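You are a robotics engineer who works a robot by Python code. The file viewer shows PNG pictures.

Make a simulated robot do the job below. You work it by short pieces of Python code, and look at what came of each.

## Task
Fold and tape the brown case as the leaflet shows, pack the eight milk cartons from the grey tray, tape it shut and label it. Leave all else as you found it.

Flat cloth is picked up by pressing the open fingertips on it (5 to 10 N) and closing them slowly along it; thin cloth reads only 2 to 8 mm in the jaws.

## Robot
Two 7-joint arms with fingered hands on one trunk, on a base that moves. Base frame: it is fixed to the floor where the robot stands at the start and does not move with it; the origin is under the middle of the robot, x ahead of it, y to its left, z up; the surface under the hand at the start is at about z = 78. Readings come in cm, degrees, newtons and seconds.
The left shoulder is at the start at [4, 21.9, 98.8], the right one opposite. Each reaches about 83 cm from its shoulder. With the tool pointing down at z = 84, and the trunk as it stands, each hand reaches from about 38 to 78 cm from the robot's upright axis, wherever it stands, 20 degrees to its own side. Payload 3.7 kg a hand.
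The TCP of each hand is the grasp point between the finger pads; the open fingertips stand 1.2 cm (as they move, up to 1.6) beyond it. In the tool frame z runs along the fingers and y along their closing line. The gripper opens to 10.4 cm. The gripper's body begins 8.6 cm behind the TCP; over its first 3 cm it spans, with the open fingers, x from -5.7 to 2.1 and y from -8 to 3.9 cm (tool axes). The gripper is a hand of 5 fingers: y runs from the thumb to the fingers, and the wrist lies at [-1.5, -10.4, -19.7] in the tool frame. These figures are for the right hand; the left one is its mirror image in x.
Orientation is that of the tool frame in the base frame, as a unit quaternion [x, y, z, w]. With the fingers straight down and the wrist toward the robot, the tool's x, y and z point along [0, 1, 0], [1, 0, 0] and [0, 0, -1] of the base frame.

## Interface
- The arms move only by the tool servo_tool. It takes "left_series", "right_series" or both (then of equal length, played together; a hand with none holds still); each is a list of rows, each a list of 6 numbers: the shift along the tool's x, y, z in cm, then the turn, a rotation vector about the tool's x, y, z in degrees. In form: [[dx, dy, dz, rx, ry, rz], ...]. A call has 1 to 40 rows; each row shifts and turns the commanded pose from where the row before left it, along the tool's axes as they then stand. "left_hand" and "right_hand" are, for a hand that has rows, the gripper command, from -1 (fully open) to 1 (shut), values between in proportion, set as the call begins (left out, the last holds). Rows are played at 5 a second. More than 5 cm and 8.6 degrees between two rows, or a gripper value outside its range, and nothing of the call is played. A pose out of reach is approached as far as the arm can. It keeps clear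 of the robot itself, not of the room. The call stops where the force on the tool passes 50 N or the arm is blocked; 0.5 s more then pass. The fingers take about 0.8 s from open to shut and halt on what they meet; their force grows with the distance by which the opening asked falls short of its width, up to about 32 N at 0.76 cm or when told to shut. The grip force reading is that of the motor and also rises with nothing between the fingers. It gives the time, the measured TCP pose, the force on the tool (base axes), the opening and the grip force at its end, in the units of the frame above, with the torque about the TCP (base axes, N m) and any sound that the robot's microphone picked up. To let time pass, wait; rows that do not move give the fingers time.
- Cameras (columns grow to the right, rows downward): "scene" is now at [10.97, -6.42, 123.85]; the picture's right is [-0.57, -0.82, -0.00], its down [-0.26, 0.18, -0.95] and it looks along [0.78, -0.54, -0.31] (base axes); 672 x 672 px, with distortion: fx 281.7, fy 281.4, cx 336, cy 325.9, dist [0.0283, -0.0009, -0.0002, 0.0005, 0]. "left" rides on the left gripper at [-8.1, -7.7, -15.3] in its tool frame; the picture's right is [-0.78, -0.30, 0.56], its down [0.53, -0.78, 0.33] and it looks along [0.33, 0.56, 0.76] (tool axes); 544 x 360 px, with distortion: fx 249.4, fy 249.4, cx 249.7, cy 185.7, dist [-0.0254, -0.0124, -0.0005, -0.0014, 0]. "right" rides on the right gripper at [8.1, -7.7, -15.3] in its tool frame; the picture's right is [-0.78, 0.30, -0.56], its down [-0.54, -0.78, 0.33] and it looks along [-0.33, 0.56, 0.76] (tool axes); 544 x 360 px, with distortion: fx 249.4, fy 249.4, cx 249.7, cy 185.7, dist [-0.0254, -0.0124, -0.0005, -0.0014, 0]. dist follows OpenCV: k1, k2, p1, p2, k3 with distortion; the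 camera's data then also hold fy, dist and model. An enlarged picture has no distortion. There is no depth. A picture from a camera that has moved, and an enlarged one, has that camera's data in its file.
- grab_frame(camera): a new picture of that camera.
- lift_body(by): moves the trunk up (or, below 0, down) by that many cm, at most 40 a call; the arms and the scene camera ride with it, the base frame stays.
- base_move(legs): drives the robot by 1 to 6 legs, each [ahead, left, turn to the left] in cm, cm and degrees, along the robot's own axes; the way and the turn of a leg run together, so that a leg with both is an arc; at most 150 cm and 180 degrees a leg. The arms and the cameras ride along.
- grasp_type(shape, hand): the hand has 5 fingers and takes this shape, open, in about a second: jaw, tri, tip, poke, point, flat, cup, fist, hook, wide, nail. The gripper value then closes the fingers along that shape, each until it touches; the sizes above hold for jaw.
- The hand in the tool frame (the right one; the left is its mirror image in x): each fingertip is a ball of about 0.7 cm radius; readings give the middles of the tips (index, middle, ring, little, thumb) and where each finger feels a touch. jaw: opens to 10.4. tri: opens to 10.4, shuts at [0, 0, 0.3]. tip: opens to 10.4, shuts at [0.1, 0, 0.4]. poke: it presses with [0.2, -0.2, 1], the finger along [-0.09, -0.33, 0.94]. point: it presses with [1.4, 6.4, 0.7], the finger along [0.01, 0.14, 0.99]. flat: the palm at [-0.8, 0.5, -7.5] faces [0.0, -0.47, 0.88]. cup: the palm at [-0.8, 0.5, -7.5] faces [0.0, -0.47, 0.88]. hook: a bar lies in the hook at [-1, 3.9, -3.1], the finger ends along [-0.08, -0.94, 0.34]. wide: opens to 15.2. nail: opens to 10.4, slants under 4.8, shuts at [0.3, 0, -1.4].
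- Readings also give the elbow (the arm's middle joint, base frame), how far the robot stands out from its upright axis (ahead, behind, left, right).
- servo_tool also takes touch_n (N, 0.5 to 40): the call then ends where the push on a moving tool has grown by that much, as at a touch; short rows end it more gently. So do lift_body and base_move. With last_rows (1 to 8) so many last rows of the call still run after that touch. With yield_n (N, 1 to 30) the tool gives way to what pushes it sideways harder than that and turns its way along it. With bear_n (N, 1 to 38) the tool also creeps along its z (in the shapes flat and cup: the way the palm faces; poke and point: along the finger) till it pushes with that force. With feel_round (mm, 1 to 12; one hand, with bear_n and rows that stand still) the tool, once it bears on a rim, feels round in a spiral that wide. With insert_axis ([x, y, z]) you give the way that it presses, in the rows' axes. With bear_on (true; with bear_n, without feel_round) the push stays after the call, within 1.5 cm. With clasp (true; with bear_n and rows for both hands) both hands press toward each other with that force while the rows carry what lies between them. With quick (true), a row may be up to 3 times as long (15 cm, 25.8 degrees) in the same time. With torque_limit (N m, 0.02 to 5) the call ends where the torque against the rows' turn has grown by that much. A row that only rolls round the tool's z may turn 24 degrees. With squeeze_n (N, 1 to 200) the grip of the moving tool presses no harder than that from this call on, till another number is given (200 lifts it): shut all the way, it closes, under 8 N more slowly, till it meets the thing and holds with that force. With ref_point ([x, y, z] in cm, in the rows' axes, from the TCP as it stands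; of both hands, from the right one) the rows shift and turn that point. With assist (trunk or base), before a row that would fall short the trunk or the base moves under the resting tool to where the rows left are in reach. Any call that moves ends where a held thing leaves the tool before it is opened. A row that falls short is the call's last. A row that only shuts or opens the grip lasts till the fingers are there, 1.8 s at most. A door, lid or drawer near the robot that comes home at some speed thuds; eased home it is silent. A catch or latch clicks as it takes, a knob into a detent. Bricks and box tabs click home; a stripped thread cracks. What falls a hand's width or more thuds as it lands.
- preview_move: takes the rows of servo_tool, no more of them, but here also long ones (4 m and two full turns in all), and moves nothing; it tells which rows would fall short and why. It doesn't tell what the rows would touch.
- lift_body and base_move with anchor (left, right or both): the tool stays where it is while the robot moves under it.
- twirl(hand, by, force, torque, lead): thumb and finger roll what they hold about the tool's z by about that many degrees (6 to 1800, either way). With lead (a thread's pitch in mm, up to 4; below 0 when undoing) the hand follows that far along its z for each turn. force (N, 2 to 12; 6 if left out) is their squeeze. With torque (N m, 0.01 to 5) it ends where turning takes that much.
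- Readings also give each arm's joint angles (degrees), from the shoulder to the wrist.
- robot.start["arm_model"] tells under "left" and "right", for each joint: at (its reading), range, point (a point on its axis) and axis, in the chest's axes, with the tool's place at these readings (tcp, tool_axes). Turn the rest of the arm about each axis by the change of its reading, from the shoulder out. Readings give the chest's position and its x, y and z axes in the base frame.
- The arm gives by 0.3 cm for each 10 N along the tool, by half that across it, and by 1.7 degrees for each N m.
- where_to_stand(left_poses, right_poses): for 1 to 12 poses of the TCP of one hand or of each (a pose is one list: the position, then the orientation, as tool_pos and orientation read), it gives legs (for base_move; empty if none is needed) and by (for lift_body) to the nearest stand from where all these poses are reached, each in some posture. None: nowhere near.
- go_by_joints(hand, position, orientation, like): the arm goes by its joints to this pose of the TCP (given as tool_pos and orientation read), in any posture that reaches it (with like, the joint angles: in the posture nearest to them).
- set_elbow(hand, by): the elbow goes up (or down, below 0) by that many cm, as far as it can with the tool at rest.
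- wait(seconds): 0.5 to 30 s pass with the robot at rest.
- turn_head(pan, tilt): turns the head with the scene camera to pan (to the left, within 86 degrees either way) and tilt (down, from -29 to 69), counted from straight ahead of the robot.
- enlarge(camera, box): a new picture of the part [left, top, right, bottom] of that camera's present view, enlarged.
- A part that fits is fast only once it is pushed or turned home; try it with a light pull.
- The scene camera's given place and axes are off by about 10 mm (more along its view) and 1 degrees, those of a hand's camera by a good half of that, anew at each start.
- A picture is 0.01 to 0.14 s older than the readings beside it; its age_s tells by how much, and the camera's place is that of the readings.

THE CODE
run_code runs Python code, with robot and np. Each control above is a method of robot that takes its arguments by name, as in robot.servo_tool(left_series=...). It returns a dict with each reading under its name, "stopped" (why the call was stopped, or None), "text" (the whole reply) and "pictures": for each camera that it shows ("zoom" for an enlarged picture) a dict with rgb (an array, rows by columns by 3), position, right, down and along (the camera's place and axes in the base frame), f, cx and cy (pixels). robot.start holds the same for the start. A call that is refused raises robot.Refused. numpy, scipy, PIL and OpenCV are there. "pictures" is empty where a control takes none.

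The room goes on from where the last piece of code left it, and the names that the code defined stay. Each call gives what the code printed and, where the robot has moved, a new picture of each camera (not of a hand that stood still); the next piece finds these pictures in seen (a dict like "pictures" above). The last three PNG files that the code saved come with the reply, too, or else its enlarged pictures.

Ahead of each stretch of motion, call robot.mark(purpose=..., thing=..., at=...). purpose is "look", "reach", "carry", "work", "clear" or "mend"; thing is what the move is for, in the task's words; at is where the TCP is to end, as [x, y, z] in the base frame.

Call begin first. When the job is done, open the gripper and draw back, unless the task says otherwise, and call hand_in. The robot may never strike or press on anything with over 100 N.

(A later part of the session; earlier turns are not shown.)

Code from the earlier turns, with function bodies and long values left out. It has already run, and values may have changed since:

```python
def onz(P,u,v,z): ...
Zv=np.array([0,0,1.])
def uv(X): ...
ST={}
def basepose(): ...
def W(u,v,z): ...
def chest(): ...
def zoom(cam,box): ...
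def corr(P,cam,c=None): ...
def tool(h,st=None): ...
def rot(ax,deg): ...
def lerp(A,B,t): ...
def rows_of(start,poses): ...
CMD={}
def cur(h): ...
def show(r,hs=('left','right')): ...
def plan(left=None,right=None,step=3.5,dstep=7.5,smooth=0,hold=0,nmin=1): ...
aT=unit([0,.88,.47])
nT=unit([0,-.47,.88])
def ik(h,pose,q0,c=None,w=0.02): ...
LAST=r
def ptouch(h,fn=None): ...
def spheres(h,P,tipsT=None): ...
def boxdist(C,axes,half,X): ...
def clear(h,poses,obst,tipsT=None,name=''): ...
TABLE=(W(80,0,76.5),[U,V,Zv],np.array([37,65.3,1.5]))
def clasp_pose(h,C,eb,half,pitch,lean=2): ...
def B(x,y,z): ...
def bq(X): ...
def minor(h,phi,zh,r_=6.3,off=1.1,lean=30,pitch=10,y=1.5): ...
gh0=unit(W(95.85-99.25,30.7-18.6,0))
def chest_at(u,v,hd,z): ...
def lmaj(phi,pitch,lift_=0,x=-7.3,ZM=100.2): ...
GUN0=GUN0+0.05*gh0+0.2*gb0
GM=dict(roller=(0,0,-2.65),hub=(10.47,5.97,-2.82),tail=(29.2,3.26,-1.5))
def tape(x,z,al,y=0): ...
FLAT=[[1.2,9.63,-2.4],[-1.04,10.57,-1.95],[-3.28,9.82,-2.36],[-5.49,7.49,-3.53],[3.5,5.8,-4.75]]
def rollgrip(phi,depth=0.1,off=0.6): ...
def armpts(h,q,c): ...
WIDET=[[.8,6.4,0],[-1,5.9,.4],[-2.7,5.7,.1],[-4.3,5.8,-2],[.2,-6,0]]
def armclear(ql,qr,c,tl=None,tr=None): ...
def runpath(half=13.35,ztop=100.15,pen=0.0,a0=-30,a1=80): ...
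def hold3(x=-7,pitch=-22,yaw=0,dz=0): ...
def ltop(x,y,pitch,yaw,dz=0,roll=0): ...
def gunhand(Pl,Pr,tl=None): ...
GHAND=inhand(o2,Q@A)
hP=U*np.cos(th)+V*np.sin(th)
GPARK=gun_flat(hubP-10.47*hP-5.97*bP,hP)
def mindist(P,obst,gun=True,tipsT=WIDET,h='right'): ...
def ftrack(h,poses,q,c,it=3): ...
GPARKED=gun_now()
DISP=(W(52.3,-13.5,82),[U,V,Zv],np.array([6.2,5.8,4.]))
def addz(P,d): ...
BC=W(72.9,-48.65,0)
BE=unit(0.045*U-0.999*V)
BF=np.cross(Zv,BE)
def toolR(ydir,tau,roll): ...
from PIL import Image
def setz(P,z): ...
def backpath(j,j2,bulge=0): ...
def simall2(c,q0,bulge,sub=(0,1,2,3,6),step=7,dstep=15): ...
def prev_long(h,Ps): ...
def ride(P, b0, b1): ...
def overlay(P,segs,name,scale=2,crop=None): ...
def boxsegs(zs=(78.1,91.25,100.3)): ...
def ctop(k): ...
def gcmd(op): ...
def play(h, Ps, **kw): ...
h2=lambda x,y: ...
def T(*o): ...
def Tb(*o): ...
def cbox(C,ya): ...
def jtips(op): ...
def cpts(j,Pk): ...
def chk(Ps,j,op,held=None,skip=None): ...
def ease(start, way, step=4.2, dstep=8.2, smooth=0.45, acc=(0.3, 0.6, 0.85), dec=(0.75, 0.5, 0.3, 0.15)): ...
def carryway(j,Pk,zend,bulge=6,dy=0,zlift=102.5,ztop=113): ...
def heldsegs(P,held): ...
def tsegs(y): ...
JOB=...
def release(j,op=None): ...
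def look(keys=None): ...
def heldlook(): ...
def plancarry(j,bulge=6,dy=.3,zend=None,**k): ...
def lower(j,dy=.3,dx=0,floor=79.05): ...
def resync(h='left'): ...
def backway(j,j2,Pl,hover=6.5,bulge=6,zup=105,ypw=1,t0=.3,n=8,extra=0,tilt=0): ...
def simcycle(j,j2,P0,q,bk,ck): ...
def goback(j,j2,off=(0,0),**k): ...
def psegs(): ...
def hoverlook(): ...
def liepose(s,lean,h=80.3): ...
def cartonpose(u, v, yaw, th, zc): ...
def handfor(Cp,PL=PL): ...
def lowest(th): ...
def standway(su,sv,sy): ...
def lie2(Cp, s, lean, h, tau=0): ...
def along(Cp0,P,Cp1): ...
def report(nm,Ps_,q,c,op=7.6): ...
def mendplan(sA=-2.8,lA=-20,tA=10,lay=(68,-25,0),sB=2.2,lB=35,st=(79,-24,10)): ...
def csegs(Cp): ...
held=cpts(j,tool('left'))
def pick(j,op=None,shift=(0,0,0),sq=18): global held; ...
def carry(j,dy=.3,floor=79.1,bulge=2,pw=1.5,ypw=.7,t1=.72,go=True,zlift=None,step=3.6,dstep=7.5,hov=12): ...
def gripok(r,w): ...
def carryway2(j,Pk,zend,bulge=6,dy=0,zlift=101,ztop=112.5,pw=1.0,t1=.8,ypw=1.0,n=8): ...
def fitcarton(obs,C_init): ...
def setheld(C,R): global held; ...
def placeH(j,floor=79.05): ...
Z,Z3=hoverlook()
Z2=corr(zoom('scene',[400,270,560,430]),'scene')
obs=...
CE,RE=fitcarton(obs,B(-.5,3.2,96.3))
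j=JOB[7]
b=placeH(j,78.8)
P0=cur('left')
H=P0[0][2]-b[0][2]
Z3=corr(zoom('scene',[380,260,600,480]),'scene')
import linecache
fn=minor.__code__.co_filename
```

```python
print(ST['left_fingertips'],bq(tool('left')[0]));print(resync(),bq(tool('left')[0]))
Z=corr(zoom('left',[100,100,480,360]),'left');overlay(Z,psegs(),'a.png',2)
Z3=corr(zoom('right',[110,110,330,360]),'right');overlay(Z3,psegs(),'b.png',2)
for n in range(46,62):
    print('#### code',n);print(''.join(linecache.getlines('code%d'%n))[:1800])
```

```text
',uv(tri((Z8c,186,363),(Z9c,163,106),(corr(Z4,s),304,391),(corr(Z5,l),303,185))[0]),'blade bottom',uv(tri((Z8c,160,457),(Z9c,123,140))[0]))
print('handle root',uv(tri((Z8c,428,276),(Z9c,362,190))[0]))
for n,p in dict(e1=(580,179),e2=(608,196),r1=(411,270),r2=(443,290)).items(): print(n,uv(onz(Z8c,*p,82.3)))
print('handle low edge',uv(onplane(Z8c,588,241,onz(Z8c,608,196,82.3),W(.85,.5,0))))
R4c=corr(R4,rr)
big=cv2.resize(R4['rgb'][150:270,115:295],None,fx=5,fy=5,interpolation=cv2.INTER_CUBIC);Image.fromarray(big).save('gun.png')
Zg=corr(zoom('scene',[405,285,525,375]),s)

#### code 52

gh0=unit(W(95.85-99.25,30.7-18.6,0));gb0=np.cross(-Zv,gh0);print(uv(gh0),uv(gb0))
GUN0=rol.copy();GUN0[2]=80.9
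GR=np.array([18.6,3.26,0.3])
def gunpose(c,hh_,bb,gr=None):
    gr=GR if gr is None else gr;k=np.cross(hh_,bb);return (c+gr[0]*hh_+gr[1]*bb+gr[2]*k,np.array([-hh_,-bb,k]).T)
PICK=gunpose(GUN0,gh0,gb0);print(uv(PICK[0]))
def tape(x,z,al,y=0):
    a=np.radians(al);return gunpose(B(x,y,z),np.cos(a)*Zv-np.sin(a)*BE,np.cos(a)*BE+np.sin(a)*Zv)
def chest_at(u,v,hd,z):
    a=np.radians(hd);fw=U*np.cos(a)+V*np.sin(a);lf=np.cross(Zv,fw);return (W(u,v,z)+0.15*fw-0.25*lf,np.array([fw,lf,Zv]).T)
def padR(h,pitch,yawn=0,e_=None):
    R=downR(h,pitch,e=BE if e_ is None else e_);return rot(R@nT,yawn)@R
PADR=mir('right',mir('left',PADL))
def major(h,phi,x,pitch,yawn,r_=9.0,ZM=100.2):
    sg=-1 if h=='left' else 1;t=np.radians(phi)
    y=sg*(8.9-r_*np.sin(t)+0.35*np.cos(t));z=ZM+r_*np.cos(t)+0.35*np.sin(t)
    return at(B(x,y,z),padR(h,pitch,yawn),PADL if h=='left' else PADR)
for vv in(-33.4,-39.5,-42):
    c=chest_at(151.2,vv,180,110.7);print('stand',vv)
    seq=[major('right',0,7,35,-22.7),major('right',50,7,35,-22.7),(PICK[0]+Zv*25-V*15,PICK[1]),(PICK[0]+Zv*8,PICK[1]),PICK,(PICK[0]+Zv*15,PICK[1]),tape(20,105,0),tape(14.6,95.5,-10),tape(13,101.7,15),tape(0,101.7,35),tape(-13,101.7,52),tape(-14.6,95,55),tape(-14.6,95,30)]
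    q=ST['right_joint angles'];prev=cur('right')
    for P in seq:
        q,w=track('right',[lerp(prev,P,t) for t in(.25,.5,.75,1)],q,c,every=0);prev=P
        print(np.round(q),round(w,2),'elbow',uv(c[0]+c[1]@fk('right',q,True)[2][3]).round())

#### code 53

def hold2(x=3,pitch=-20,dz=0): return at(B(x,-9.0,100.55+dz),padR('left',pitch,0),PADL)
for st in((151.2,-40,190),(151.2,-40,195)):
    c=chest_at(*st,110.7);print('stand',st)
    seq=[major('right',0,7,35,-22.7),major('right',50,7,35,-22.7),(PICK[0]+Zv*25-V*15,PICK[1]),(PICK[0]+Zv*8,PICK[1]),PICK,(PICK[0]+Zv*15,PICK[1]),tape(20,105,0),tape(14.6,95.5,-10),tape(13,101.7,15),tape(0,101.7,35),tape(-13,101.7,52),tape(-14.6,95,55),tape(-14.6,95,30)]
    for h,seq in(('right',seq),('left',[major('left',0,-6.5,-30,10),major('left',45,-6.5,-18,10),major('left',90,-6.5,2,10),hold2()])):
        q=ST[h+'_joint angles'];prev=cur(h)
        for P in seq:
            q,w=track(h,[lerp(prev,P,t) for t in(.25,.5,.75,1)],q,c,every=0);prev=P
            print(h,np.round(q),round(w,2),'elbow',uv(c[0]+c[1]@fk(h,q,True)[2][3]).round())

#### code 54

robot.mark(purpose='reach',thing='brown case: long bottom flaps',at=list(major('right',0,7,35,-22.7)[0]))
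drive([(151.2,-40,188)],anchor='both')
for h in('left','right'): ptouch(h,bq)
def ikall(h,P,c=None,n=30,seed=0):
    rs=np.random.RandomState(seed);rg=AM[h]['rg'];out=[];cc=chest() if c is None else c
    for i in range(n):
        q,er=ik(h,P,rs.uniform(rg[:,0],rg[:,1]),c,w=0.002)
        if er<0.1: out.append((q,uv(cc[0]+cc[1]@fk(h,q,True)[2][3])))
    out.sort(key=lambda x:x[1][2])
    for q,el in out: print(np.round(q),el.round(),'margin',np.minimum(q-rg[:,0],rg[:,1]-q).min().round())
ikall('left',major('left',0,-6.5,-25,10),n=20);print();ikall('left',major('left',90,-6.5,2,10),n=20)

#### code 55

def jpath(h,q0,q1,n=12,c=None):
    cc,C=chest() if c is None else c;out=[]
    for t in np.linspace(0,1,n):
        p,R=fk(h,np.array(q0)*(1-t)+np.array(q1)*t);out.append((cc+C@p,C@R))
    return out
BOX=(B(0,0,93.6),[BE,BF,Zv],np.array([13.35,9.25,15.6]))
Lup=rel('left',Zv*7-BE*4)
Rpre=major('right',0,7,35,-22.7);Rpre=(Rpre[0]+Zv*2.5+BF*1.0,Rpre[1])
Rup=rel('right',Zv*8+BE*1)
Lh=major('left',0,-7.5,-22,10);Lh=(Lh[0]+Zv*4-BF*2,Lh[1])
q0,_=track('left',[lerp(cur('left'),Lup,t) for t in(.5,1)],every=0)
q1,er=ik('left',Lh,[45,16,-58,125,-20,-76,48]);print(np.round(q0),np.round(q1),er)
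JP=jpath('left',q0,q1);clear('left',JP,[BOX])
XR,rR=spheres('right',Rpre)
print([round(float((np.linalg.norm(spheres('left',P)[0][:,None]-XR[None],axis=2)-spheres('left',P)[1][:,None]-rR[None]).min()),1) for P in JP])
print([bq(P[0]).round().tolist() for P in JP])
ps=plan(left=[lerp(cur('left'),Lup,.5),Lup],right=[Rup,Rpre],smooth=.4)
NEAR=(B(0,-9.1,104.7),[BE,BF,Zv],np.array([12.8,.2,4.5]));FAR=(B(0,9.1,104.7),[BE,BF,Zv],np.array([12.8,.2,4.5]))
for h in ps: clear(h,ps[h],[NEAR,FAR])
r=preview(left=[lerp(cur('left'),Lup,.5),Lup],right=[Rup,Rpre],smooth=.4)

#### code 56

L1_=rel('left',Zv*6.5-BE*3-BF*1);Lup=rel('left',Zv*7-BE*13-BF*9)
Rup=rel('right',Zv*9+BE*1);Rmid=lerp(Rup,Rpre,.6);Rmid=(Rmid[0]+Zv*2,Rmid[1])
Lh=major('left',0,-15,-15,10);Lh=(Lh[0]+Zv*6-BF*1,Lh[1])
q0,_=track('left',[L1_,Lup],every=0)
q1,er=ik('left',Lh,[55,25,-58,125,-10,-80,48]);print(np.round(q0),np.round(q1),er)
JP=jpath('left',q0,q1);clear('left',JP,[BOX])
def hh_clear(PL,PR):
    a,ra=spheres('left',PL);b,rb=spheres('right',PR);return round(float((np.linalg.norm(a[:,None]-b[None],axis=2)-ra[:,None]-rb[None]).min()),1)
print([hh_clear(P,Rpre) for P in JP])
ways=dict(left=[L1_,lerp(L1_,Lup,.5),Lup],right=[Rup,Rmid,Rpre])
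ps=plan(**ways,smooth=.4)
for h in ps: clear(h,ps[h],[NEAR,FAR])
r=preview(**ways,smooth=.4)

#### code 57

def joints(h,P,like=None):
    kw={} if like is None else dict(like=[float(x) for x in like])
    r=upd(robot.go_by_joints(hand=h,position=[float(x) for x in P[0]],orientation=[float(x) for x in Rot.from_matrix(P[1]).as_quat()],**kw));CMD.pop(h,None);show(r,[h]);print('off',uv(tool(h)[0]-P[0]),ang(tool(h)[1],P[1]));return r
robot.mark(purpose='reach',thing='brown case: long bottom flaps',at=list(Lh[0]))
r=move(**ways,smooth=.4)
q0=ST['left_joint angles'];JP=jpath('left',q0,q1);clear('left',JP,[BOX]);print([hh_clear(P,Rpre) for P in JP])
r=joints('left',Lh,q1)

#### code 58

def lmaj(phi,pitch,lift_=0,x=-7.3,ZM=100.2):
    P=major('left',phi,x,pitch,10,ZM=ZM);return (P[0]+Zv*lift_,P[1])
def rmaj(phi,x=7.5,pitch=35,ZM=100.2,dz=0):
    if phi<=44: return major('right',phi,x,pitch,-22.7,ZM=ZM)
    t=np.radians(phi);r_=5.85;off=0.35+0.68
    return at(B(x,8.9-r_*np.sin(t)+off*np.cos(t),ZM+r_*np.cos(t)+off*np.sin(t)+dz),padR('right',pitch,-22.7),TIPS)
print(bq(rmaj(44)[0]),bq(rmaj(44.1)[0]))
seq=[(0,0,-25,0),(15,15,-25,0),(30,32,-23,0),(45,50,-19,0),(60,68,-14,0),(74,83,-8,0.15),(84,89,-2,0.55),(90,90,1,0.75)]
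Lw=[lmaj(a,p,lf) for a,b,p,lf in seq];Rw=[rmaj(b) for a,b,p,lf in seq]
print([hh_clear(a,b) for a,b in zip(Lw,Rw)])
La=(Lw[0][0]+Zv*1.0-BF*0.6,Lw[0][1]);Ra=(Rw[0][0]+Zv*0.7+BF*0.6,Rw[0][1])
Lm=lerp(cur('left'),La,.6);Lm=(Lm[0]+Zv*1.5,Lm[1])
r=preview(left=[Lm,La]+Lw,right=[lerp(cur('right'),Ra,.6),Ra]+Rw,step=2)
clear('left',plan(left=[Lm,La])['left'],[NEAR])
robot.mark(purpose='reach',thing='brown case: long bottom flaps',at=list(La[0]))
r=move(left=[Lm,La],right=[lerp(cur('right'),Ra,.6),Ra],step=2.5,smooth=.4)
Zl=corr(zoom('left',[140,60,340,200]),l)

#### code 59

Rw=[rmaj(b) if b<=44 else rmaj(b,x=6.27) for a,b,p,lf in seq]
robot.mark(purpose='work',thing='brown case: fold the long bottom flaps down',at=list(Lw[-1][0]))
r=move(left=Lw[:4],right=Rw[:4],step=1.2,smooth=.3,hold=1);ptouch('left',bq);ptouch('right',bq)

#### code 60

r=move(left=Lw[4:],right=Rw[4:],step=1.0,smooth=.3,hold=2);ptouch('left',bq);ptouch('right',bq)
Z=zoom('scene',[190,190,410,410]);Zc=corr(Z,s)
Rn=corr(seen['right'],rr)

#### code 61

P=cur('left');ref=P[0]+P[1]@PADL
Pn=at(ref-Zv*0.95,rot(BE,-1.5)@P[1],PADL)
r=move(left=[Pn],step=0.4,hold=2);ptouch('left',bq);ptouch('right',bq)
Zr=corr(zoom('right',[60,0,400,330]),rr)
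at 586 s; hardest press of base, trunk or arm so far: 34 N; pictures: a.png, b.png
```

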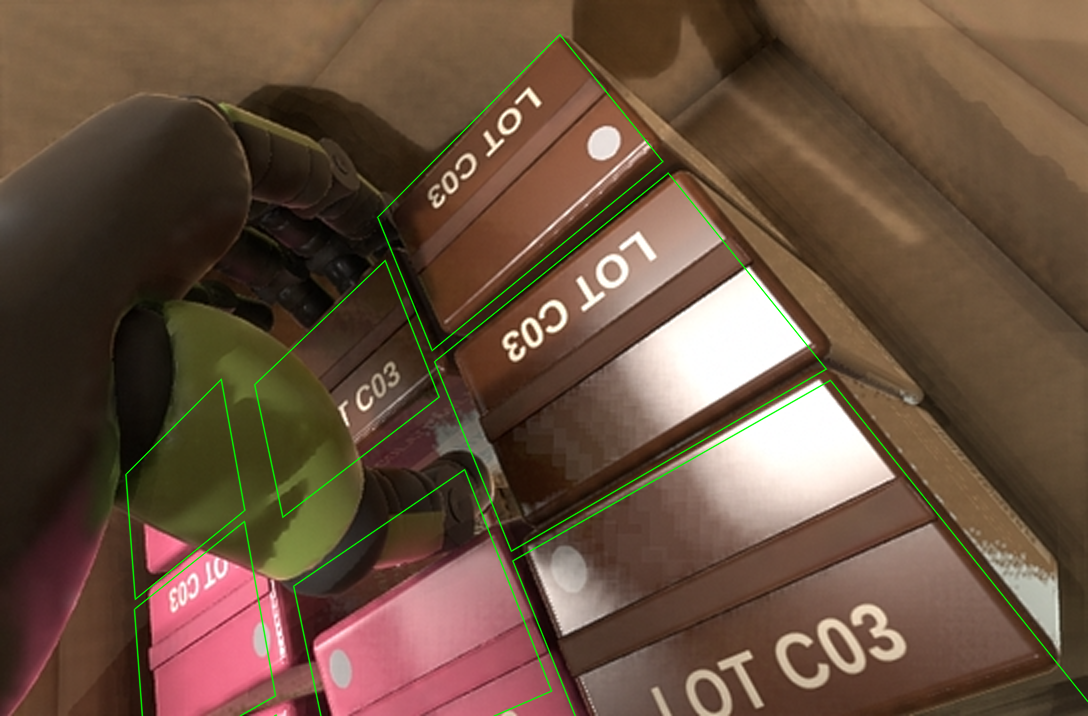

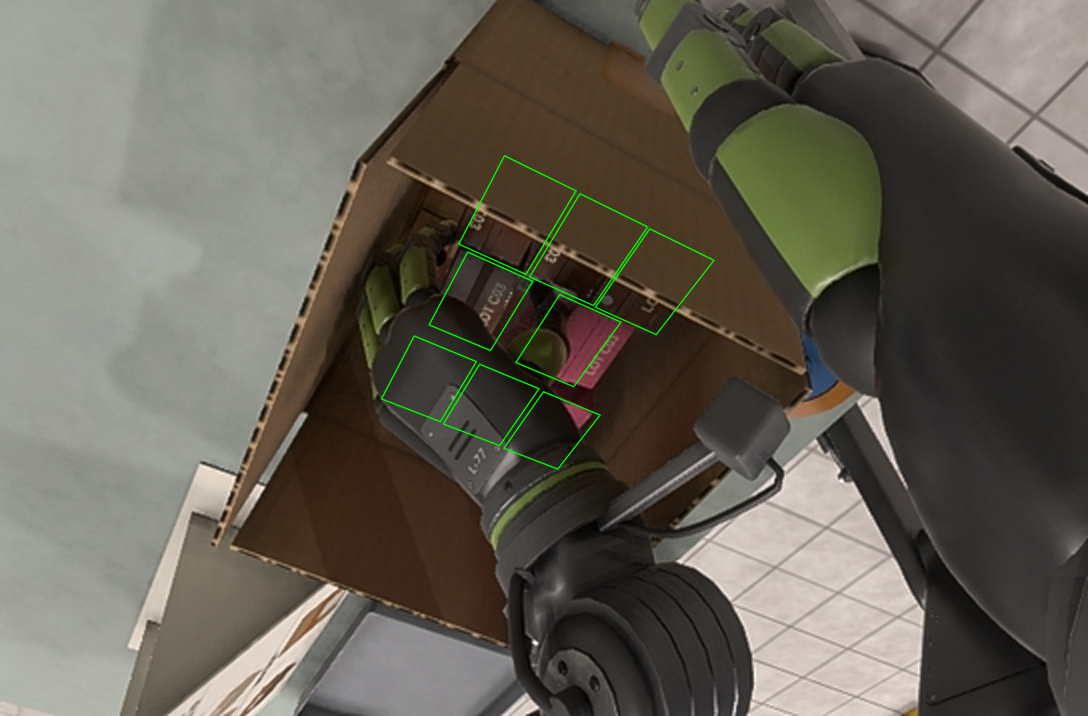

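```python
print(ST['left_fingertips'],bq(tool('left')[0]));print(LAST['text'][:900])
for P,pts in((Z,[(315,640),(493,535)]),): print([bq(onz(P,*h2(*p_),89.1)).round(2) for p_ in pts])
```

```text
[[-0.63, 3.15, 0.31], [1.07, 3.25, 0.38], [2.65, 3.24, -0.03], [4.32, 3.41, -1.21], [-0.04, -3.36, 0.43]] [ 0.97  2.88 87.24]
time: 585.8
left_tool_pos: [48.31, -76.48, 87.2]
left_orientation: [0.84, 0.537, 0.065, -0.043]
left_wrist_force: [-5.4, 3.7, -2.4]
left_mean force: [-3.0, 1.3, -1.14]
left_torque: [-0.1, -0.08, 0.07]
left_finger_gap: 4.97
left_grip_force: 0.1
left_shape: jaw
left_fingertips: [[-0.63, 3.15, 0.31], [1.07, 3.25, 0.38], [2.65, 3.24, -0.03], [4.32, 3.41, -1.21], [-0.04, -3.36, 0.43]]
left_touch: [-, [1.2, 6.24, -3.46], -, -, [-0.04, -4.97, -1.79]]
left_joint angles: [78.7, 1.2, -102.3, 72.3, 44.6, -81.5, 89.3]
left_elbow: [45.48, -46.05, 114.99]
right_tool_pos: [40.96, -89.26, 105.38]
right_orientation: [0.82, -0.222, 0.159, -0.504]
right_wrist_force: [-0.2, -1.0, -0.3]
right_mean force: [-0.07, 0.12, -0.12]
right_torque: [-0.02, 0.02, 0.01]
right_finger_gap: 0.0
right_grip_force: 0.1
right_shape: flat
right_fingertips: [[1.11, 9.67, -2.45], [-0.98, 10.6, -1.98], [-3.34, 9.84, -2.39], [-5.42
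[array([-3.28, -2.32, 89.1 ]), array([ 2.6 , -2.36, 89.1 ])]
at 586 s; hardest press of base, trunk or arm so far: 34 N; pictures: none, as the robot has not moved
```

```python
P0=cur('left');R1=rot(BF,-9)@P0[1]
Ps=[(P0[0]+Zv*z+BF*y,lerp(P0,(P0[0],R1),f)[1]) for z,y,f in((.3,-.05,0),(.7,-.15,0),(1.2,-.25,0),(1.8,-.35,0),(2.4,-.45,0),(3.2,-.6,0),(4.5,-.9,.1),(7,-1.5,.3),(10,-2,.5),(13.5,-2.5,.7),(16.5,-3,.9),(18,-3,1))]
robot.mark(purpose='clear',thing='milk carton in the case',at=[float(x) for x in Ps[-1][0]])
r=play('left',Ps);show(r,['left']);CMD.pop('left',None)
Z=corr(zoom('left',[120,100,440,360]),'left');overlay(Z,psegs(),'a.png',2)
Z3=corr(zoom('right',[110,110,330,360]),'right');overlay(Z3,psegs(),'b.png',2)
```

```text
stopped: None t 589.3
left uv [ 72.97 -49.46 105.34] F [-0.22  0.23  0.2 ] T [-0.03 -0.01  0.02] gap 4.88 grip 0.0 q [94.2, 9.6, -88.1, 91.6, 56.9, -93.9, 90.9]
  | left joints allow a turn about the tool's z of: [150.0, -80.0]
  | hardest press of base, trunk or arm so far: 34 N
at 589 s; hardest press of base, trunk or arm so far: 34 N; pictures: scene, left, a.png, b.png
```

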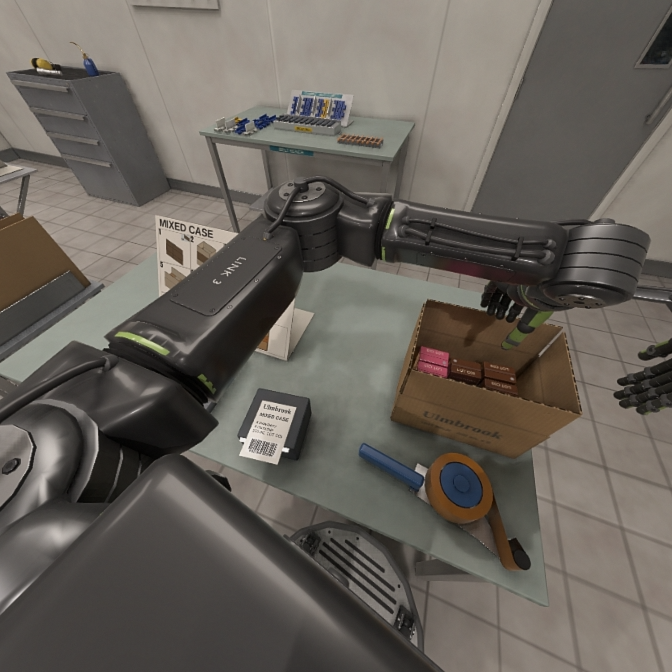

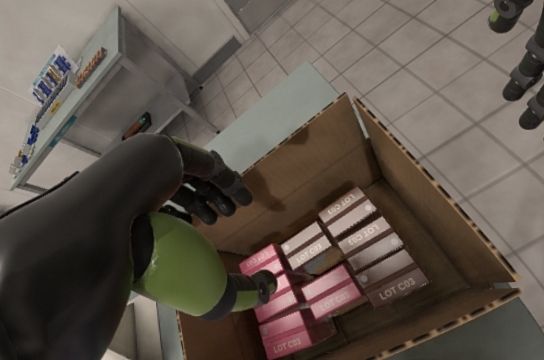

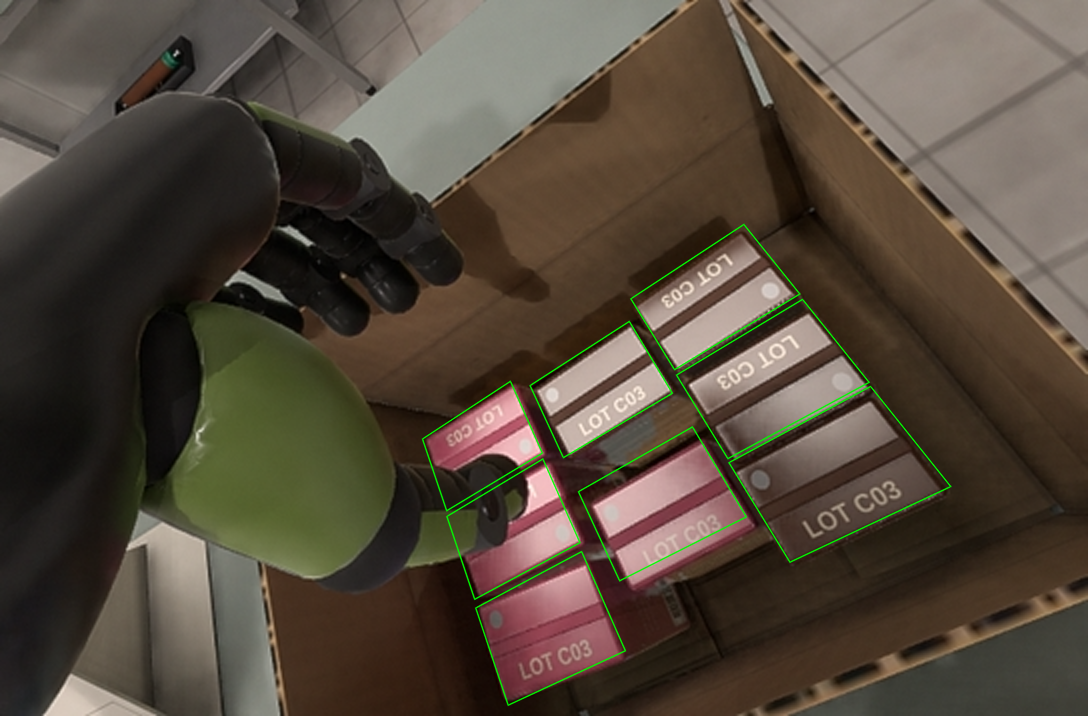

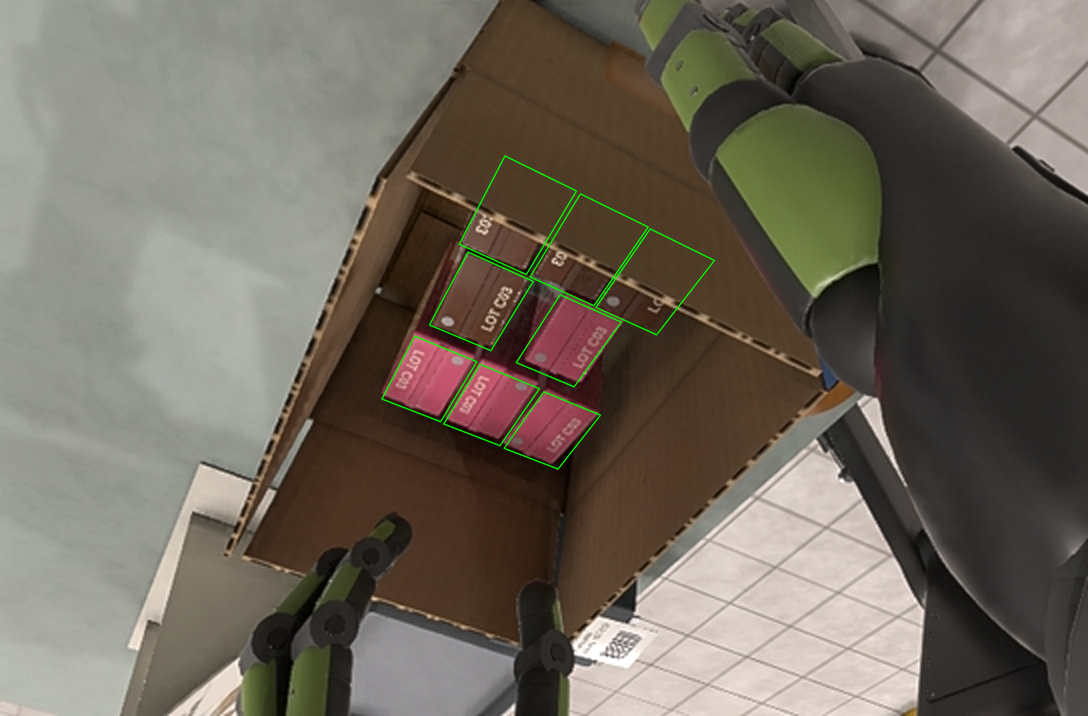

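```python
print('GM',GM);print('GHAND',GHAND);print('GPARK',GPARK,GPARKED,hP);print('GUN0',uv(GUN0),uv(gh0),WIDET)
```

```text
GM {'roller': (0, 0, -2.65), 'hub': (10.47, 5.97, -2.82), 'tail': (29.2, 3.26, -1.5)}
GHAND (array([ -4.32, -12.11,  -0.98]), array([[ 0.69, -0.71, -0.13],
       [ 0.71,  0.7 , -0.06],
       [ 0.13, -0.06,  0.99]]))
GPARK (array([ 15.92, -73.58,  80.9 ]), array([[ 0.57,  0.82,  0.  ],
       [ 0.82, -0.57,  0.  ],
       [ 0.  ,  0.  , -1.  ]])) (array([ 16.1 , -73.15,  81.69]), array([[ 0.57,  0.82, -0.02],
       [ 0.82, -0.57, -0.01],
       [-0.02, -0.01, -1.  ]])) [0.57 0.82 0.  ]
GUN0 [100.79   1.79  80.9 ] [-0.27  0.96  0.  ] [[0.8, 6.4, 0], [-1, 5.9, 0.4], [-2.7, 5.7, 0.1], [-4.3, 5.8, -2], [0.2, -6, 0]]
at 589 s; hardest press of base, trunk or arm so far: 34 N; pictures: none, as the robot has not moved
```

```python
ZB=corr(zoom('scene',[385,285,595,495]),'scene');Image.fromarray(ZB['rgb']).resize((1344,1344),Image.BICUBIC).save('b.png')
ZR=corr(zoom('right',[90,90,330,350]),'right');Image.fromarray(ZR['rgb']).resize((1088,716),Image.BICUBIC).save('a.png')
ZL=corr(zoom('left',[160,80,544,360]),'left');Image.fromarray(ZL['rgb']).resize((1088,716),Image.BICUBIC).save('c.png')
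```

```text
at 589 s; hardest press of base, trunk or arm so far: 34 N; pictures: b.png, a.png, c.png
```

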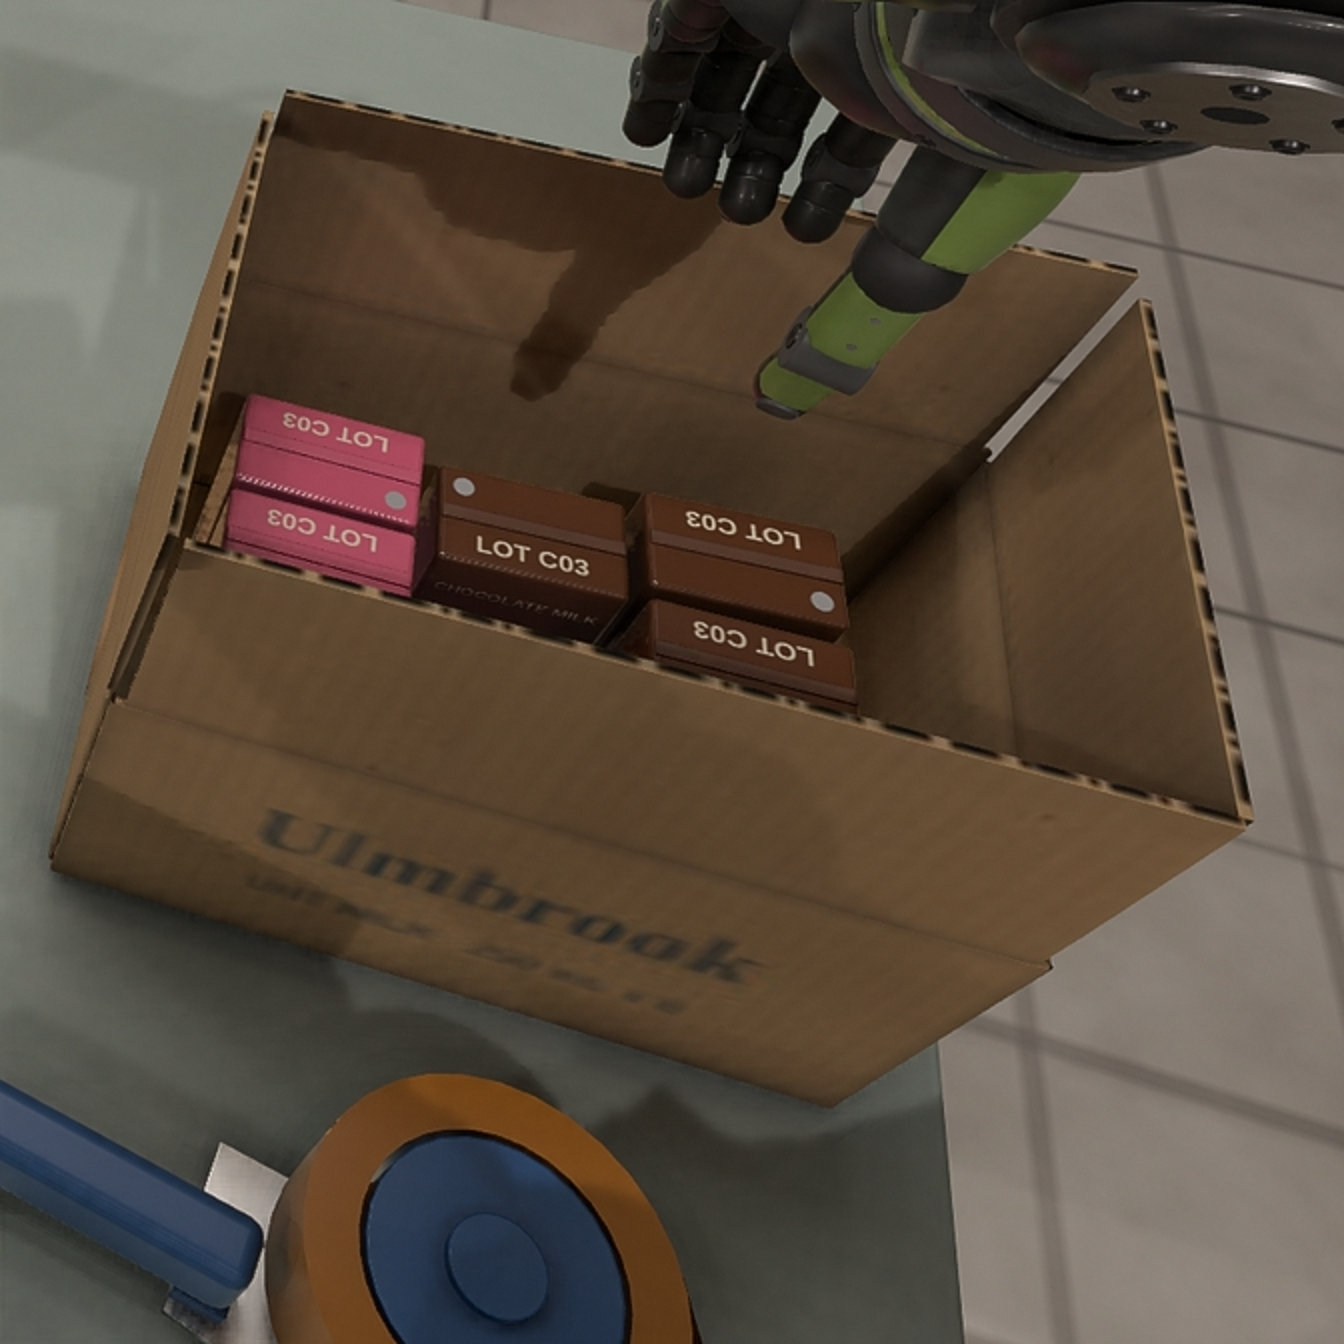

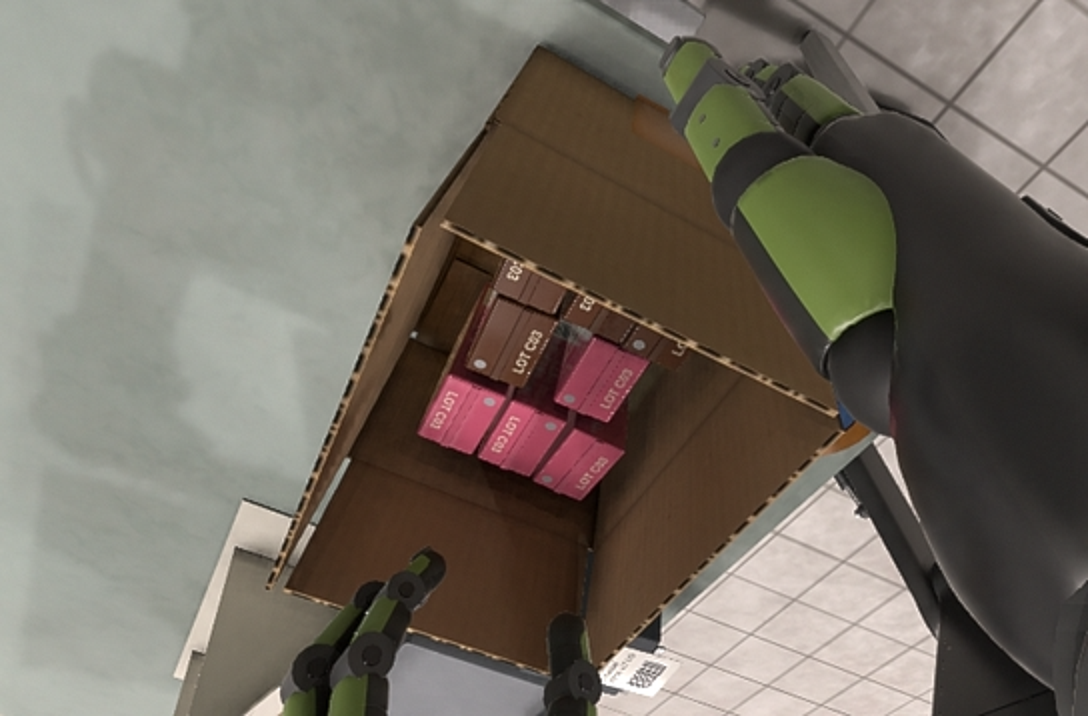

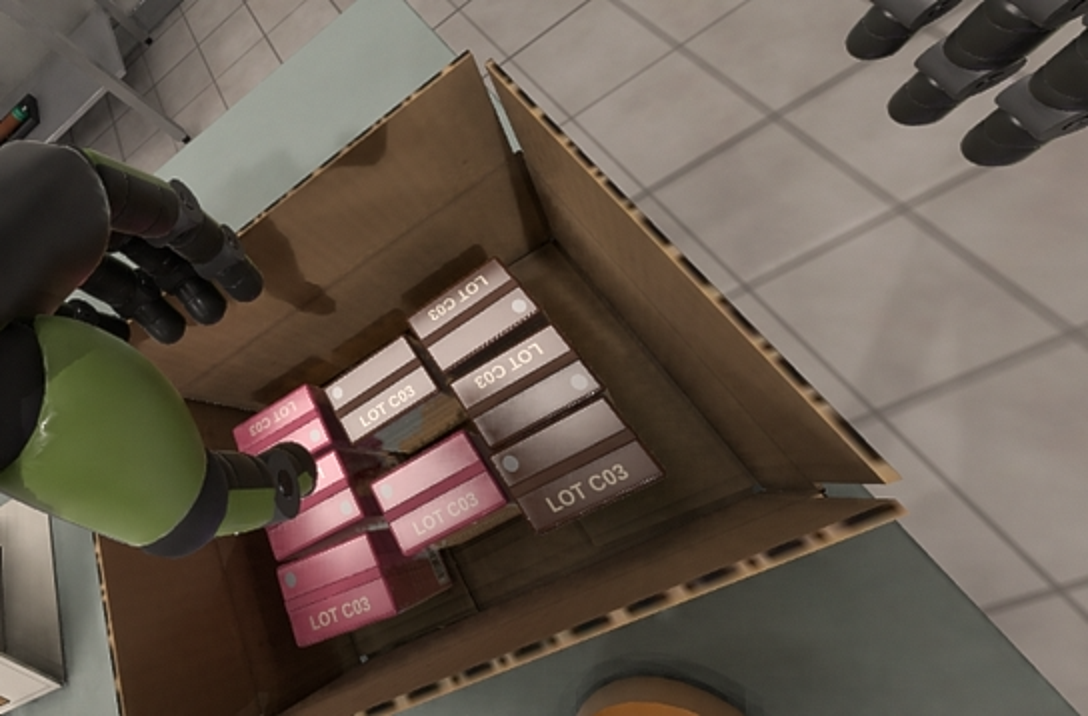

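```python
print('far flap R',Tb((ZB,1137,272),(ZR,415,227),(ZL,468,52)),'L',Tb((ZB,288,92),(ZR,268,588)))
print('near flap R',Tb((ZB,1251,823),(ZR,841,432),(ZL,903,507)))
print('right flap far',Tb((ZB,1146,302),(ZR,444,223),(ZL,488,63)),'near',Tb((ZB,1247,818),(ZR,837,413),(ZL,897,482)))
print('left flap far',Tb((ZB,268,114),(ZR,287,590)))
print('hinge far R',Tb((ZB,988,456),(ZR,494,121),(ZL,519,152)),'near R',Tb((ZB,1048,964),(ZL,820,490)),'near L',Tb((ZB,114,697),(ZR,590,550)))
print('far L hinge',bq(onz(ZR,*h2(347,459),90.9)))
for p_ in((52,868),(835,1107)): print(bq(onz(ZB,*h2(*p_),78.1)).round(2))
print(bq(onz(ZR,*h2(538,45),78.1)).round(2))
print(bq(tool('right')[0]));ptouch('right',bq)
def ang_of(R,h='right'):
    a=R@aT;n=R@nT;return 'a',np.array([a@BE,a@BF,a[2]]).round(2),'n',np.array([n@BE,n@BF,n[2]]).round(2)
print(ang_of(tool('right')[1]))
```

```text
far flap R (array([ 13.  ,   8.95, 100.55]), array([0.11, 0.18, 0.28])) L (array([-12.18,   9.  , 100.56]), array([0.04, 0.04]))
near flap R (array([ 12.38,  -9.54, 100.49]), array([0.11, 0.16, 0.22]))
right flap far (array([ 13.34,   8.17, 100.12]), array([0.13, 0.16, 0.27])) near (array([12.75, -9.12, 99.96]), array([0.17, 0.14, 0.25]))
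left flap far (array([-12.64,   8.14, 100.17]), array([0.07, 0.07]))
hinge far R (array([13.43,  8.8 , 91.32]), array([0.13, 0.03, 0.13])) near R (array([12.69, -9.43, 91.49]), array([0.08, 0.08])) near L (array([-13.23,  -9.11,  91.05]), array([0., 0.]))
far L hinge [-13.29   8.66  90.9 ]
[-13.22  -9.06  78.1 ]
[13.06 -9.04 78.1 ]
[13.28  9.23 78.1 ]
[ 15.5    0.83 105.37]
right tips [[22.12, 1.1, 97.83], [21.76, -0.91, 96.71], [21.38, -3.27, 97.48], [21.36, -5.48, 99.93], [22.84, 3.81, 102.49]]
   touch []
('a', array([-0.03,  0.04, -1.  ]), 'n', array([-0.99,  0.17,  0.03]))
at 589 s; hardest press of base, trunk or arm so far: 34 N; pictures: none, as the robot has not moved
```

```python
BC=BC+BF*(-.2);ZTOP=91.45
BOXC=(B(0,0,84.7),[BE,BF,Zv],np.array([13.3,9.25,6.75]));GH_old=GHAND
def lhold(x,yaw=0,dz=0,y=0): return (B(x,y,ZTOP+1.05+dz),toolR(rot(Zv,-yaw)@BF,0,0))
for st in((*basepose(),122.1),(15,-33,0,122.1),(16,-36,-5,116)):
  c=chest_at(*st);print('stand',np.round(st),bq(W(st[0],st[1],0)).round())
  for phi in(35,55):
    GHAND=rollgrip(phi,.3);RPs=runpath(half=13.3,ztop=ZTOP,a0=-28,a1=66)+[(-14.5,ZTOP-5.8,50),(-14.5,ZTOP-5.8,35)];RP=[tape(*s_) for s_ in RPs]
    DP=[];idx=[0];
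    for a,b in zip(RP[:-1],RP[1:]): DP+=[lerp(a,b,t) for t in(.34,.67,1)];idx.append(len(DP)-1)
    for like in([11,20,2,92,105,34,-18],[35,42,-52,100,130,60,-30]):
        q0,er=ik('right',RP[0],like,c);Q,E=ftrack('right',DP,q0,c)
        ar=np.array([[(boxdist(*o,armpts('right',q_,c)[0])-armpts('right',q_,c)[1]).min() for o in(BOXC,DISP,TABLE)] for q_ in Q[::2]]).min(0)
        hc=np.array([mindist(P,[BOXC,DISP,TABLE],False,WIDET)[0] for P in DP]).min(0)
        print(' phi',phi,q0.round(),'->',Q[-7].round(),'E',E.max().round(1),'j6',Q[:,5].min().round(),Q[:,5].max().round(),'j5',Q[:,4].min().round(),Q[:,4].max().round(),'arm',ar.round(1),'hand',hc.round(1))
    for x,yaw in((-5,0),(-2,0),(-4,30),(-4,-25)):
        P=lhold(x,yaw);ql,er=ik('left',P,[78,7,-95,85,50,-85,90],c)
        print('    left',x,yaw,round(er,1),ql.round(),[min(armclear(ql,Q[i],c,jtips(3),WIDET),gunhand(P,DP[i],jtips(3))) for i in idx[1:7]])
```

```text
stand [ 22. -36. -11. 122.] [-15. -50.   0.]
 phi 35 [  7.  18. -23.  82.  78.  46.   6.] -> [ 15.  -9. -57.  67.  35.  44. -68.] E 0.0 j6 29.0 57.0 j5 35.0 88.0 arm [5.1 9.9 3.4] hand [0.  2.7 3.3]
 phi 35 [ 25.  35. -61.  82. 106.  71.   7.] -> [ 35.  -3. -89.  67.  77.  62. -84.] E 0.0 j6 53.0 76.0 j5 77.0 112.0 arm [5.1 9.9 3.4] hand [0.  2.7 3.3]
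    left -5 0 0.0 [ 79.  19. -96.  99.  42. -87.  99.] [9.4, 7.9, 6.9, 6.9, 0.3, -1.7]
    left -2 0 0.0 [ 80.  13. -96.  93.  42. -87.  98.] [7.5, 6.3, 6.0, 6.6, -1.7, -3.8]
    left -4 30 0.0 [ 81.  26. -97. 101.  44. -65.  71.] [11.5, 9.5, 7.8, 7.0, 4.2, -2.4]
    left -4 -25 0.0 [  80.    9.  -95.   87.   48. -101.  118.] [10.3, 9.0, 7.7, 4.5, -2.6, -4.3]
 phi 55 [  4.   9. -13.  90.  95.  36.  -3.] -> [ 16. -15. -58.  56.  39.  59. -55.] E 0.0 j6 35.0 66.0 j5 39.0 110.0 arm [5.  6.3 2.1] hand [ 0.8 -1.   1.9]
 phi 55 [ 20.  34. -52.  90. 118.  66.   9.] -> [ 33. -10. -88.  56.  76.  75. -65.] E 0.0 j6 67.0 84.0 j5 76.0 125.0 arm [5.  6.3 2.1] hand [ 0.8 -1.   1.9]
    left -5 0 0.0 [ 79.  19. -96.  99.  42. -87.  99.] [9.8, 7.3, 5.2, 4.3, 0.9, -1.7]
    left -2 0 0.0 [ 80.  13. -96.  93.  42. -87.  98.] [7.5, 5.3, 3.9, 4.1, -1.6, -3.8]
    left -4 30 0.0 [ 81.  26. -97. 101.  44. -65.  71.] [12.4, 9.4, 6.4, 4.2, 4.0, -2.4]
    left -4 -25 0.0 [  80.    9.  -95.   87.   48. -101.  118.] [10.2, 8.0, 5.4, 4.0, -1.3, -4.4]
stand [ 15. -33.   0. 122.] [-18. -57.   0.]
 phi 35 [  9.  24. -15.  74.  81.  46.  11.] -> [ 21.  -0. -48.  67.  40.  44. -66.] E 0.0 j6 29.0 57.0 j5 40.0 91.0 arm [5.1 9.9 3.4] hand [0.  2.7 3.3]
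 phi 35 [ 25.  42. -55.  74. 110.  70.  14.] -> [ 39.   9. -82.  67.  80.  63. -79.] E 0.0 j6 55.0 76.0 j5 80.0 117.0 arm [5.1 9.9 3.4] hand [0.  2.7 3.3]
    left -5 0 0.0 [ 80.  -6. -95.  63.  46. -73.  80.] [9.4, 7.9, 6.9, 6.9, 0.3, -1.7]
    left -2 0 0.0 [ 79. -12. -94.  55.  46. -72.  78.] [7.5, 6.3, 5.9, 6.6, -1.6, -3.8]
    left -4 30 0.0 [ 80.   0. -93.  65.  55. -55.  49.] [11.5, 9.5, 7.8, 7.0, 4.2, -2.4]
    left -4 -25 0.0 [ 79. -18. -94.  45.  45. -85.  96.] [10.3, 9.0, 7.7, 4.5, -2.5, -4.3]
 phi 55 [ 7. 15. -2. 83. 98. 35.  1.] -> [ 22.  -7. -47.  57.  43.  58. -52.] E 0.0 j6 34.0 65.0 j5 43.0 114.0 arm [5.  6.3 2.1] hand [ 0.8 -1.   1.9]
 phi 55 [ 20.  42. -45.  83. 123.  64.  15.] -> [ 37.   1. -80.  57.  80.  75. -62.] E 0.0 j6 65.0 83.0 j5 80.0 130.0 arm [5.  6.3 2.1] hand [ 0.8 -1.   1.9]
    left -5 0 0.0 [ 80.  -6. -95.  63.  46. -73.  80.] [9.8, 7.3, 5.2, 4.3, 0.9, -1.7]
    left -2 0 0.0 [ 79. -12. -94.  55.  46. -72.  78.] [7.5, 5.3, 3.9, 4.1, -1.6, -3.8]
    left -4 30 0.0 [ 80.   0. -93.  65.  55. -55.  49.] [12.4, 9.4, 6.4, 4.2, 4.0, -2.4]
    left -4 -25 0.0 [ 79. -18. -94.  45.  45. -85.  96.] [10.2, 8.0, 5.5, 4.0, -1.3, -4.4]
stand [ 16 -36  -5 116] [-15. -56.   0.]
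 phi 35 [ 10.  17. -13.  87.  88.  39.  -8.] -> [ 24.  -5. -53.  73.  50.  37. -78.] E 0.0 j6 21.0 51.0 j5 50.0 101.0 arm [5.1 9.9 3.4] hand [0.  2.7 3.3]
 phi 35 [ 27.  40. -53.  87. 114.  68.  -1.] -> [ 44.   3. -85.  73.  89.  59. -89.] E 0.0 j6 52.0 72.0 j5 88.0 121.0 arm [5.1 9.9 3.4] hand [0.  2.7 3.3]
    left -5 0 0.0 [ 86.   9. -91.  81.  49. -82.  83.] [9.4, 7.9, 6.9, 6.9, 0.3, -1.7]
    left -2 0 0.0 [ 86.   3. -91.  75.  50. -82.  83.] [7.5, 6.3, 6.0, 6.6, -1.7, -3.8]
    left -4 30 0.0 [ 85.  15. -90.  83.  57. -64.  53.] [11.5, 9.5, 7.8, 7.0, 4.2, -2.4]
    left -4 -25 0.0 [ 85.  -2. -91.  68.  50. -96. 101.] [10.3, 9.0, 7.7, 4.5, -2.6, -4.3]
 phi 55 [ 10.  10.  -6.  94. 111.  36. -21.] -> [ 26. -10. -57.  64.  56.  54. -65.] E 0.0 j6 37.0 63.0 j5 56.0 125.0 arm [5.  6.3 2.1] hand [ 0.8 -1.   1.9]
 phi 55 [ 24.  38. -44.  94. 127.  66.  -0.] -> [ 42.  -4. -85.  64.  88.  72. -71.] E 0.0 j6 65.0 82.0 j5 88.0 135.0 arm [5.  6.3 2.1] hand [ 0.8 -1.   1.9]
    left -5 0 0.0 [ 86.   9. -91.  81.  49. -82.  83.] [9.8, 7.3, 5.2, 4.3, 0.9, -1.7]
    left -2 0 0.0 [ 86.   3. -91.  75.  50. -82.  83.] [7.5, 5.3, 3.9, 4.1, -1.6, -3.8]
    left -4 30 0.0 [ 85.  15. -90.  83.  57. -64.  53.] [12.4, 9.4, 6.4, 4.2, 4.0, -2.4]
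    left -4 -25 0.0 [ 85.  -2. -91.  68.  50. -96. 101.] [10.2, 8.0, 5.4, 4.0, -1.3, -4.4]
at 589 s; hardest press of base, trunk or arm so far: 34 N; pictures: none, as the robot has not moved
```

```python
ZH=91.0;ZM=91.3;c=chest()
def jt(op): a=op/2+.72;return [[.6,a,.35],[-1.1,a,.4],[-2.8,a,0],[-4.3,a-.1,-1.5],[0,-a,.3]]
Rside=toolR(BE,0,0)
def lshort(phi,y=2.3,r_=6.9,off=.9):
    t=np.radians(phi);return (B(-13.05+r_*np.sin(t)-off*np.cos(t)+5.95,y,ZH+r_*np.cos(t)+off*np.sin(t)+.3),Rside)
def rshort(phi,lean=34,pitch=15,off=1.0): return minor('right',phi,ZH,r_=6.0,off=off,lean=lean,pitch=pitch,y=-3.6)
FNEAR=(B(0,-9.35,95.9),[BE,BF,Zv],np.array([12.8,.2,4.65]));FFAR=(B(.2,9.15,95.9),[BE,BF,Zv],np.array([12.8,.2,4.65]))
FL=(B(-13.0,-.2,95.5),[BE,BF,Zv],np.array([.2,8.7,4.65]));FR=(B(13.05,-.2,95.5),[BE,BF,Zv],np.array([.2,8.7,4.65]))
L0=cur('left');R0=cur('right');Ls=lshort(0,off=1.6);Rs=rshort(0,26,12,2.0)
Lapp=[setz(lerp(L0,Ls,.5),104.6),setz(Ls,103),Ls];Rapp=[lerp(R0,Rs,.4),lerp(R0,Rs,.8),Rs]
ps=plan(left=Lapp,right=Rapp,smooth=.4,step=3,dstep=7.5)
clear('left',ps['left'],[FL,FFAR,FNEAR,FR],jt(10.4));clear('right',ps['right'],[FR,FNEAR,FFAR],FLAT)
QL,E=ftrack('left',ps['left'],ST['left_joint angles'],c);QR,E2=ftrack('right',ps['right'],ST['right_joint angles'],c);print(E.max(),E2.max(),QL[-1].round(),QR[-1].round())
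seq=[(0,10,27),(8,32,29),(25,54,31),(45,74,33),(65,88,34),(82,93,34),(92,93,34)]
Lf=[lshort(a) for a,b_,le in seq];Rf=[rshort(b_,le) for a,b_,le in seq]
clear('left',Lf,[FFAR,FNEAR],jt(10.4));clear('right',Rf,[FNEAR,FFAR],FLAT)
def hh(PL,PR,tl,tr=FLAT):
    a,ra=spheres('left',PL,tl);b,rb=spheres('right',PR,tr);return round(float((np.linalg.norm(a[:,None]-b[None],axis=2)-ra[:,None]-rb[None]).min()),1)
print([hh(a,b,jt(10.4)) for a,b in zip(Lf,Rf)])
def flapbox(which,phi):
    t=np.radians(phi);hinge,inw,al,hl={'R':(B(13.05,-.2,ZH),-BE,BF,8.7),'L':(B(-13.05,-.2,ZH),BE,BF,8.7),'N':(B(-.1,-9.1,ZM),BF,BE,12.8),'F':(B(.2,9.1,ZM),-BF,BE,12.8)}[which]
    d=Zv*np.cos(t)+inw*np.sin(t);n=-inw*np.cos(t)+Zv*np.sin(t);return (hinge+d*4.58,[al,d,n],np.array([hl,4.58,.18]))
print('left hand vs right flap',[round(float((boxdist(*flapbox('R',b_),spheres('left',P,jt(10.4))[0])-spheres('left',P,jt(10.4))[1]).min()),1) for (a,b_,le),P in zip(seq,Lf)])
print('right hand vs its flap',[round(float((boxdist(*flapbox('R',b_),spheres('right',P,FLAT)[0])-spheres('right',P,FLAT)[1]).min()),1) for (a,b_,le),P in zip(seq,Rf)])
print('left hand vs its flap',[round(float((boxdist(*flapbox('L',a),spheres('left',P,jt(10.4))[0])-spheres('left',P,jt(10.4))[1]).min()),1) for (a,b_,le),P in zip(seq,Lf)])
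QL2,E=ftrack('left',Lf,QL[-1],c);QR2,E2=ftrack('right',Rf,QR[-1],c);print(E.max(),E2.max(),QL2[-1].round(),QR2[-1].round(),QR2[:,5].round())
print(robot.preview_move(left_series=rows_of(L0,Lapp+Lf),right_series=rows_of(R0,Rapp+Rf))['text'].split('\n')[0])
```

```text
left [[10.9 10.5  9.1  7.7  6.4  5.3  4.2  3.3  2.7  2.3  1.8  0.8  0.7]
 [ 4.2  4.   3.9  3.8  3.7  3.5  3.4  3.3  3.3  3.3  3.4  2.4  1.6]
 [ 5.   5.1  5.4  5.7  6.1  6.6  7.2  7.8  8.6  9.3 10.2 10.1  9.6]
 [11.4 11.4 11.5 11.6 11.8 12.  12.3 12.7 13.2 13.7 14.4 14.9 14.9]]
 right [[ 6.7  6.4  6.1  5.8  5.4  5.   4.6  4.2  3.8  3.3  2.8  1.9  1. ]
 [ 7.9  7.6  7.2  6.8  6.5  6.1  5.7  5.3  4.9  4.5  4.   3.3  2.5]
 [10.6 10.4 10.3 10.2 10.1 10.1 10.   9.9  9.9  9.9  9.8  9.9  9.9]]
1.0759979813189222e-06 5.561225098347412e-08 [ 80.  35. -81.  86.  99. -59. -30.] [ 47.  37. -20.  84.  97. -98. 107.]
 left [[1.6 1.6 1.6 1.2 1.1 0.5 0.5]
 [9.6 9.6 9.5 9.5 8.7 6.9 5.8]]
 right [[ 0.4 -0.3 -1.2 -1.2 -1.2 -1.2 -1.2]
 [ 9.5  9.   8.8  8.8  8.8  8.8  8.8]]
[14.5, 11.5, 7.8, 4.9, 3.3, 2.6, 2.7]
left hand vs right flap [12.7, 8.4, 4.0, 2.2, 2.4, 1.2, 0.0]
right hand vs its flap [0.1, 0.1, 0.1, 0.1, 0.1, 0.1, 0.1]
left hand vs its flap [-0.1, -0.1, -0.1, -0.1, -0.0, -0.0, -0.0]
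3.086711086634166e-07 1.6399793994819764e-07 [ 76.  20. -85.  72.  95. -53. -30.] [ 34.  31. -19.  91.  95. -85. 106.] [-93. -91. -89. -87. -86. -85. -85.]
every row is in reach
at 589 s; hardest press of base, trunk or arm so far: 34 N; pictures: scene
```

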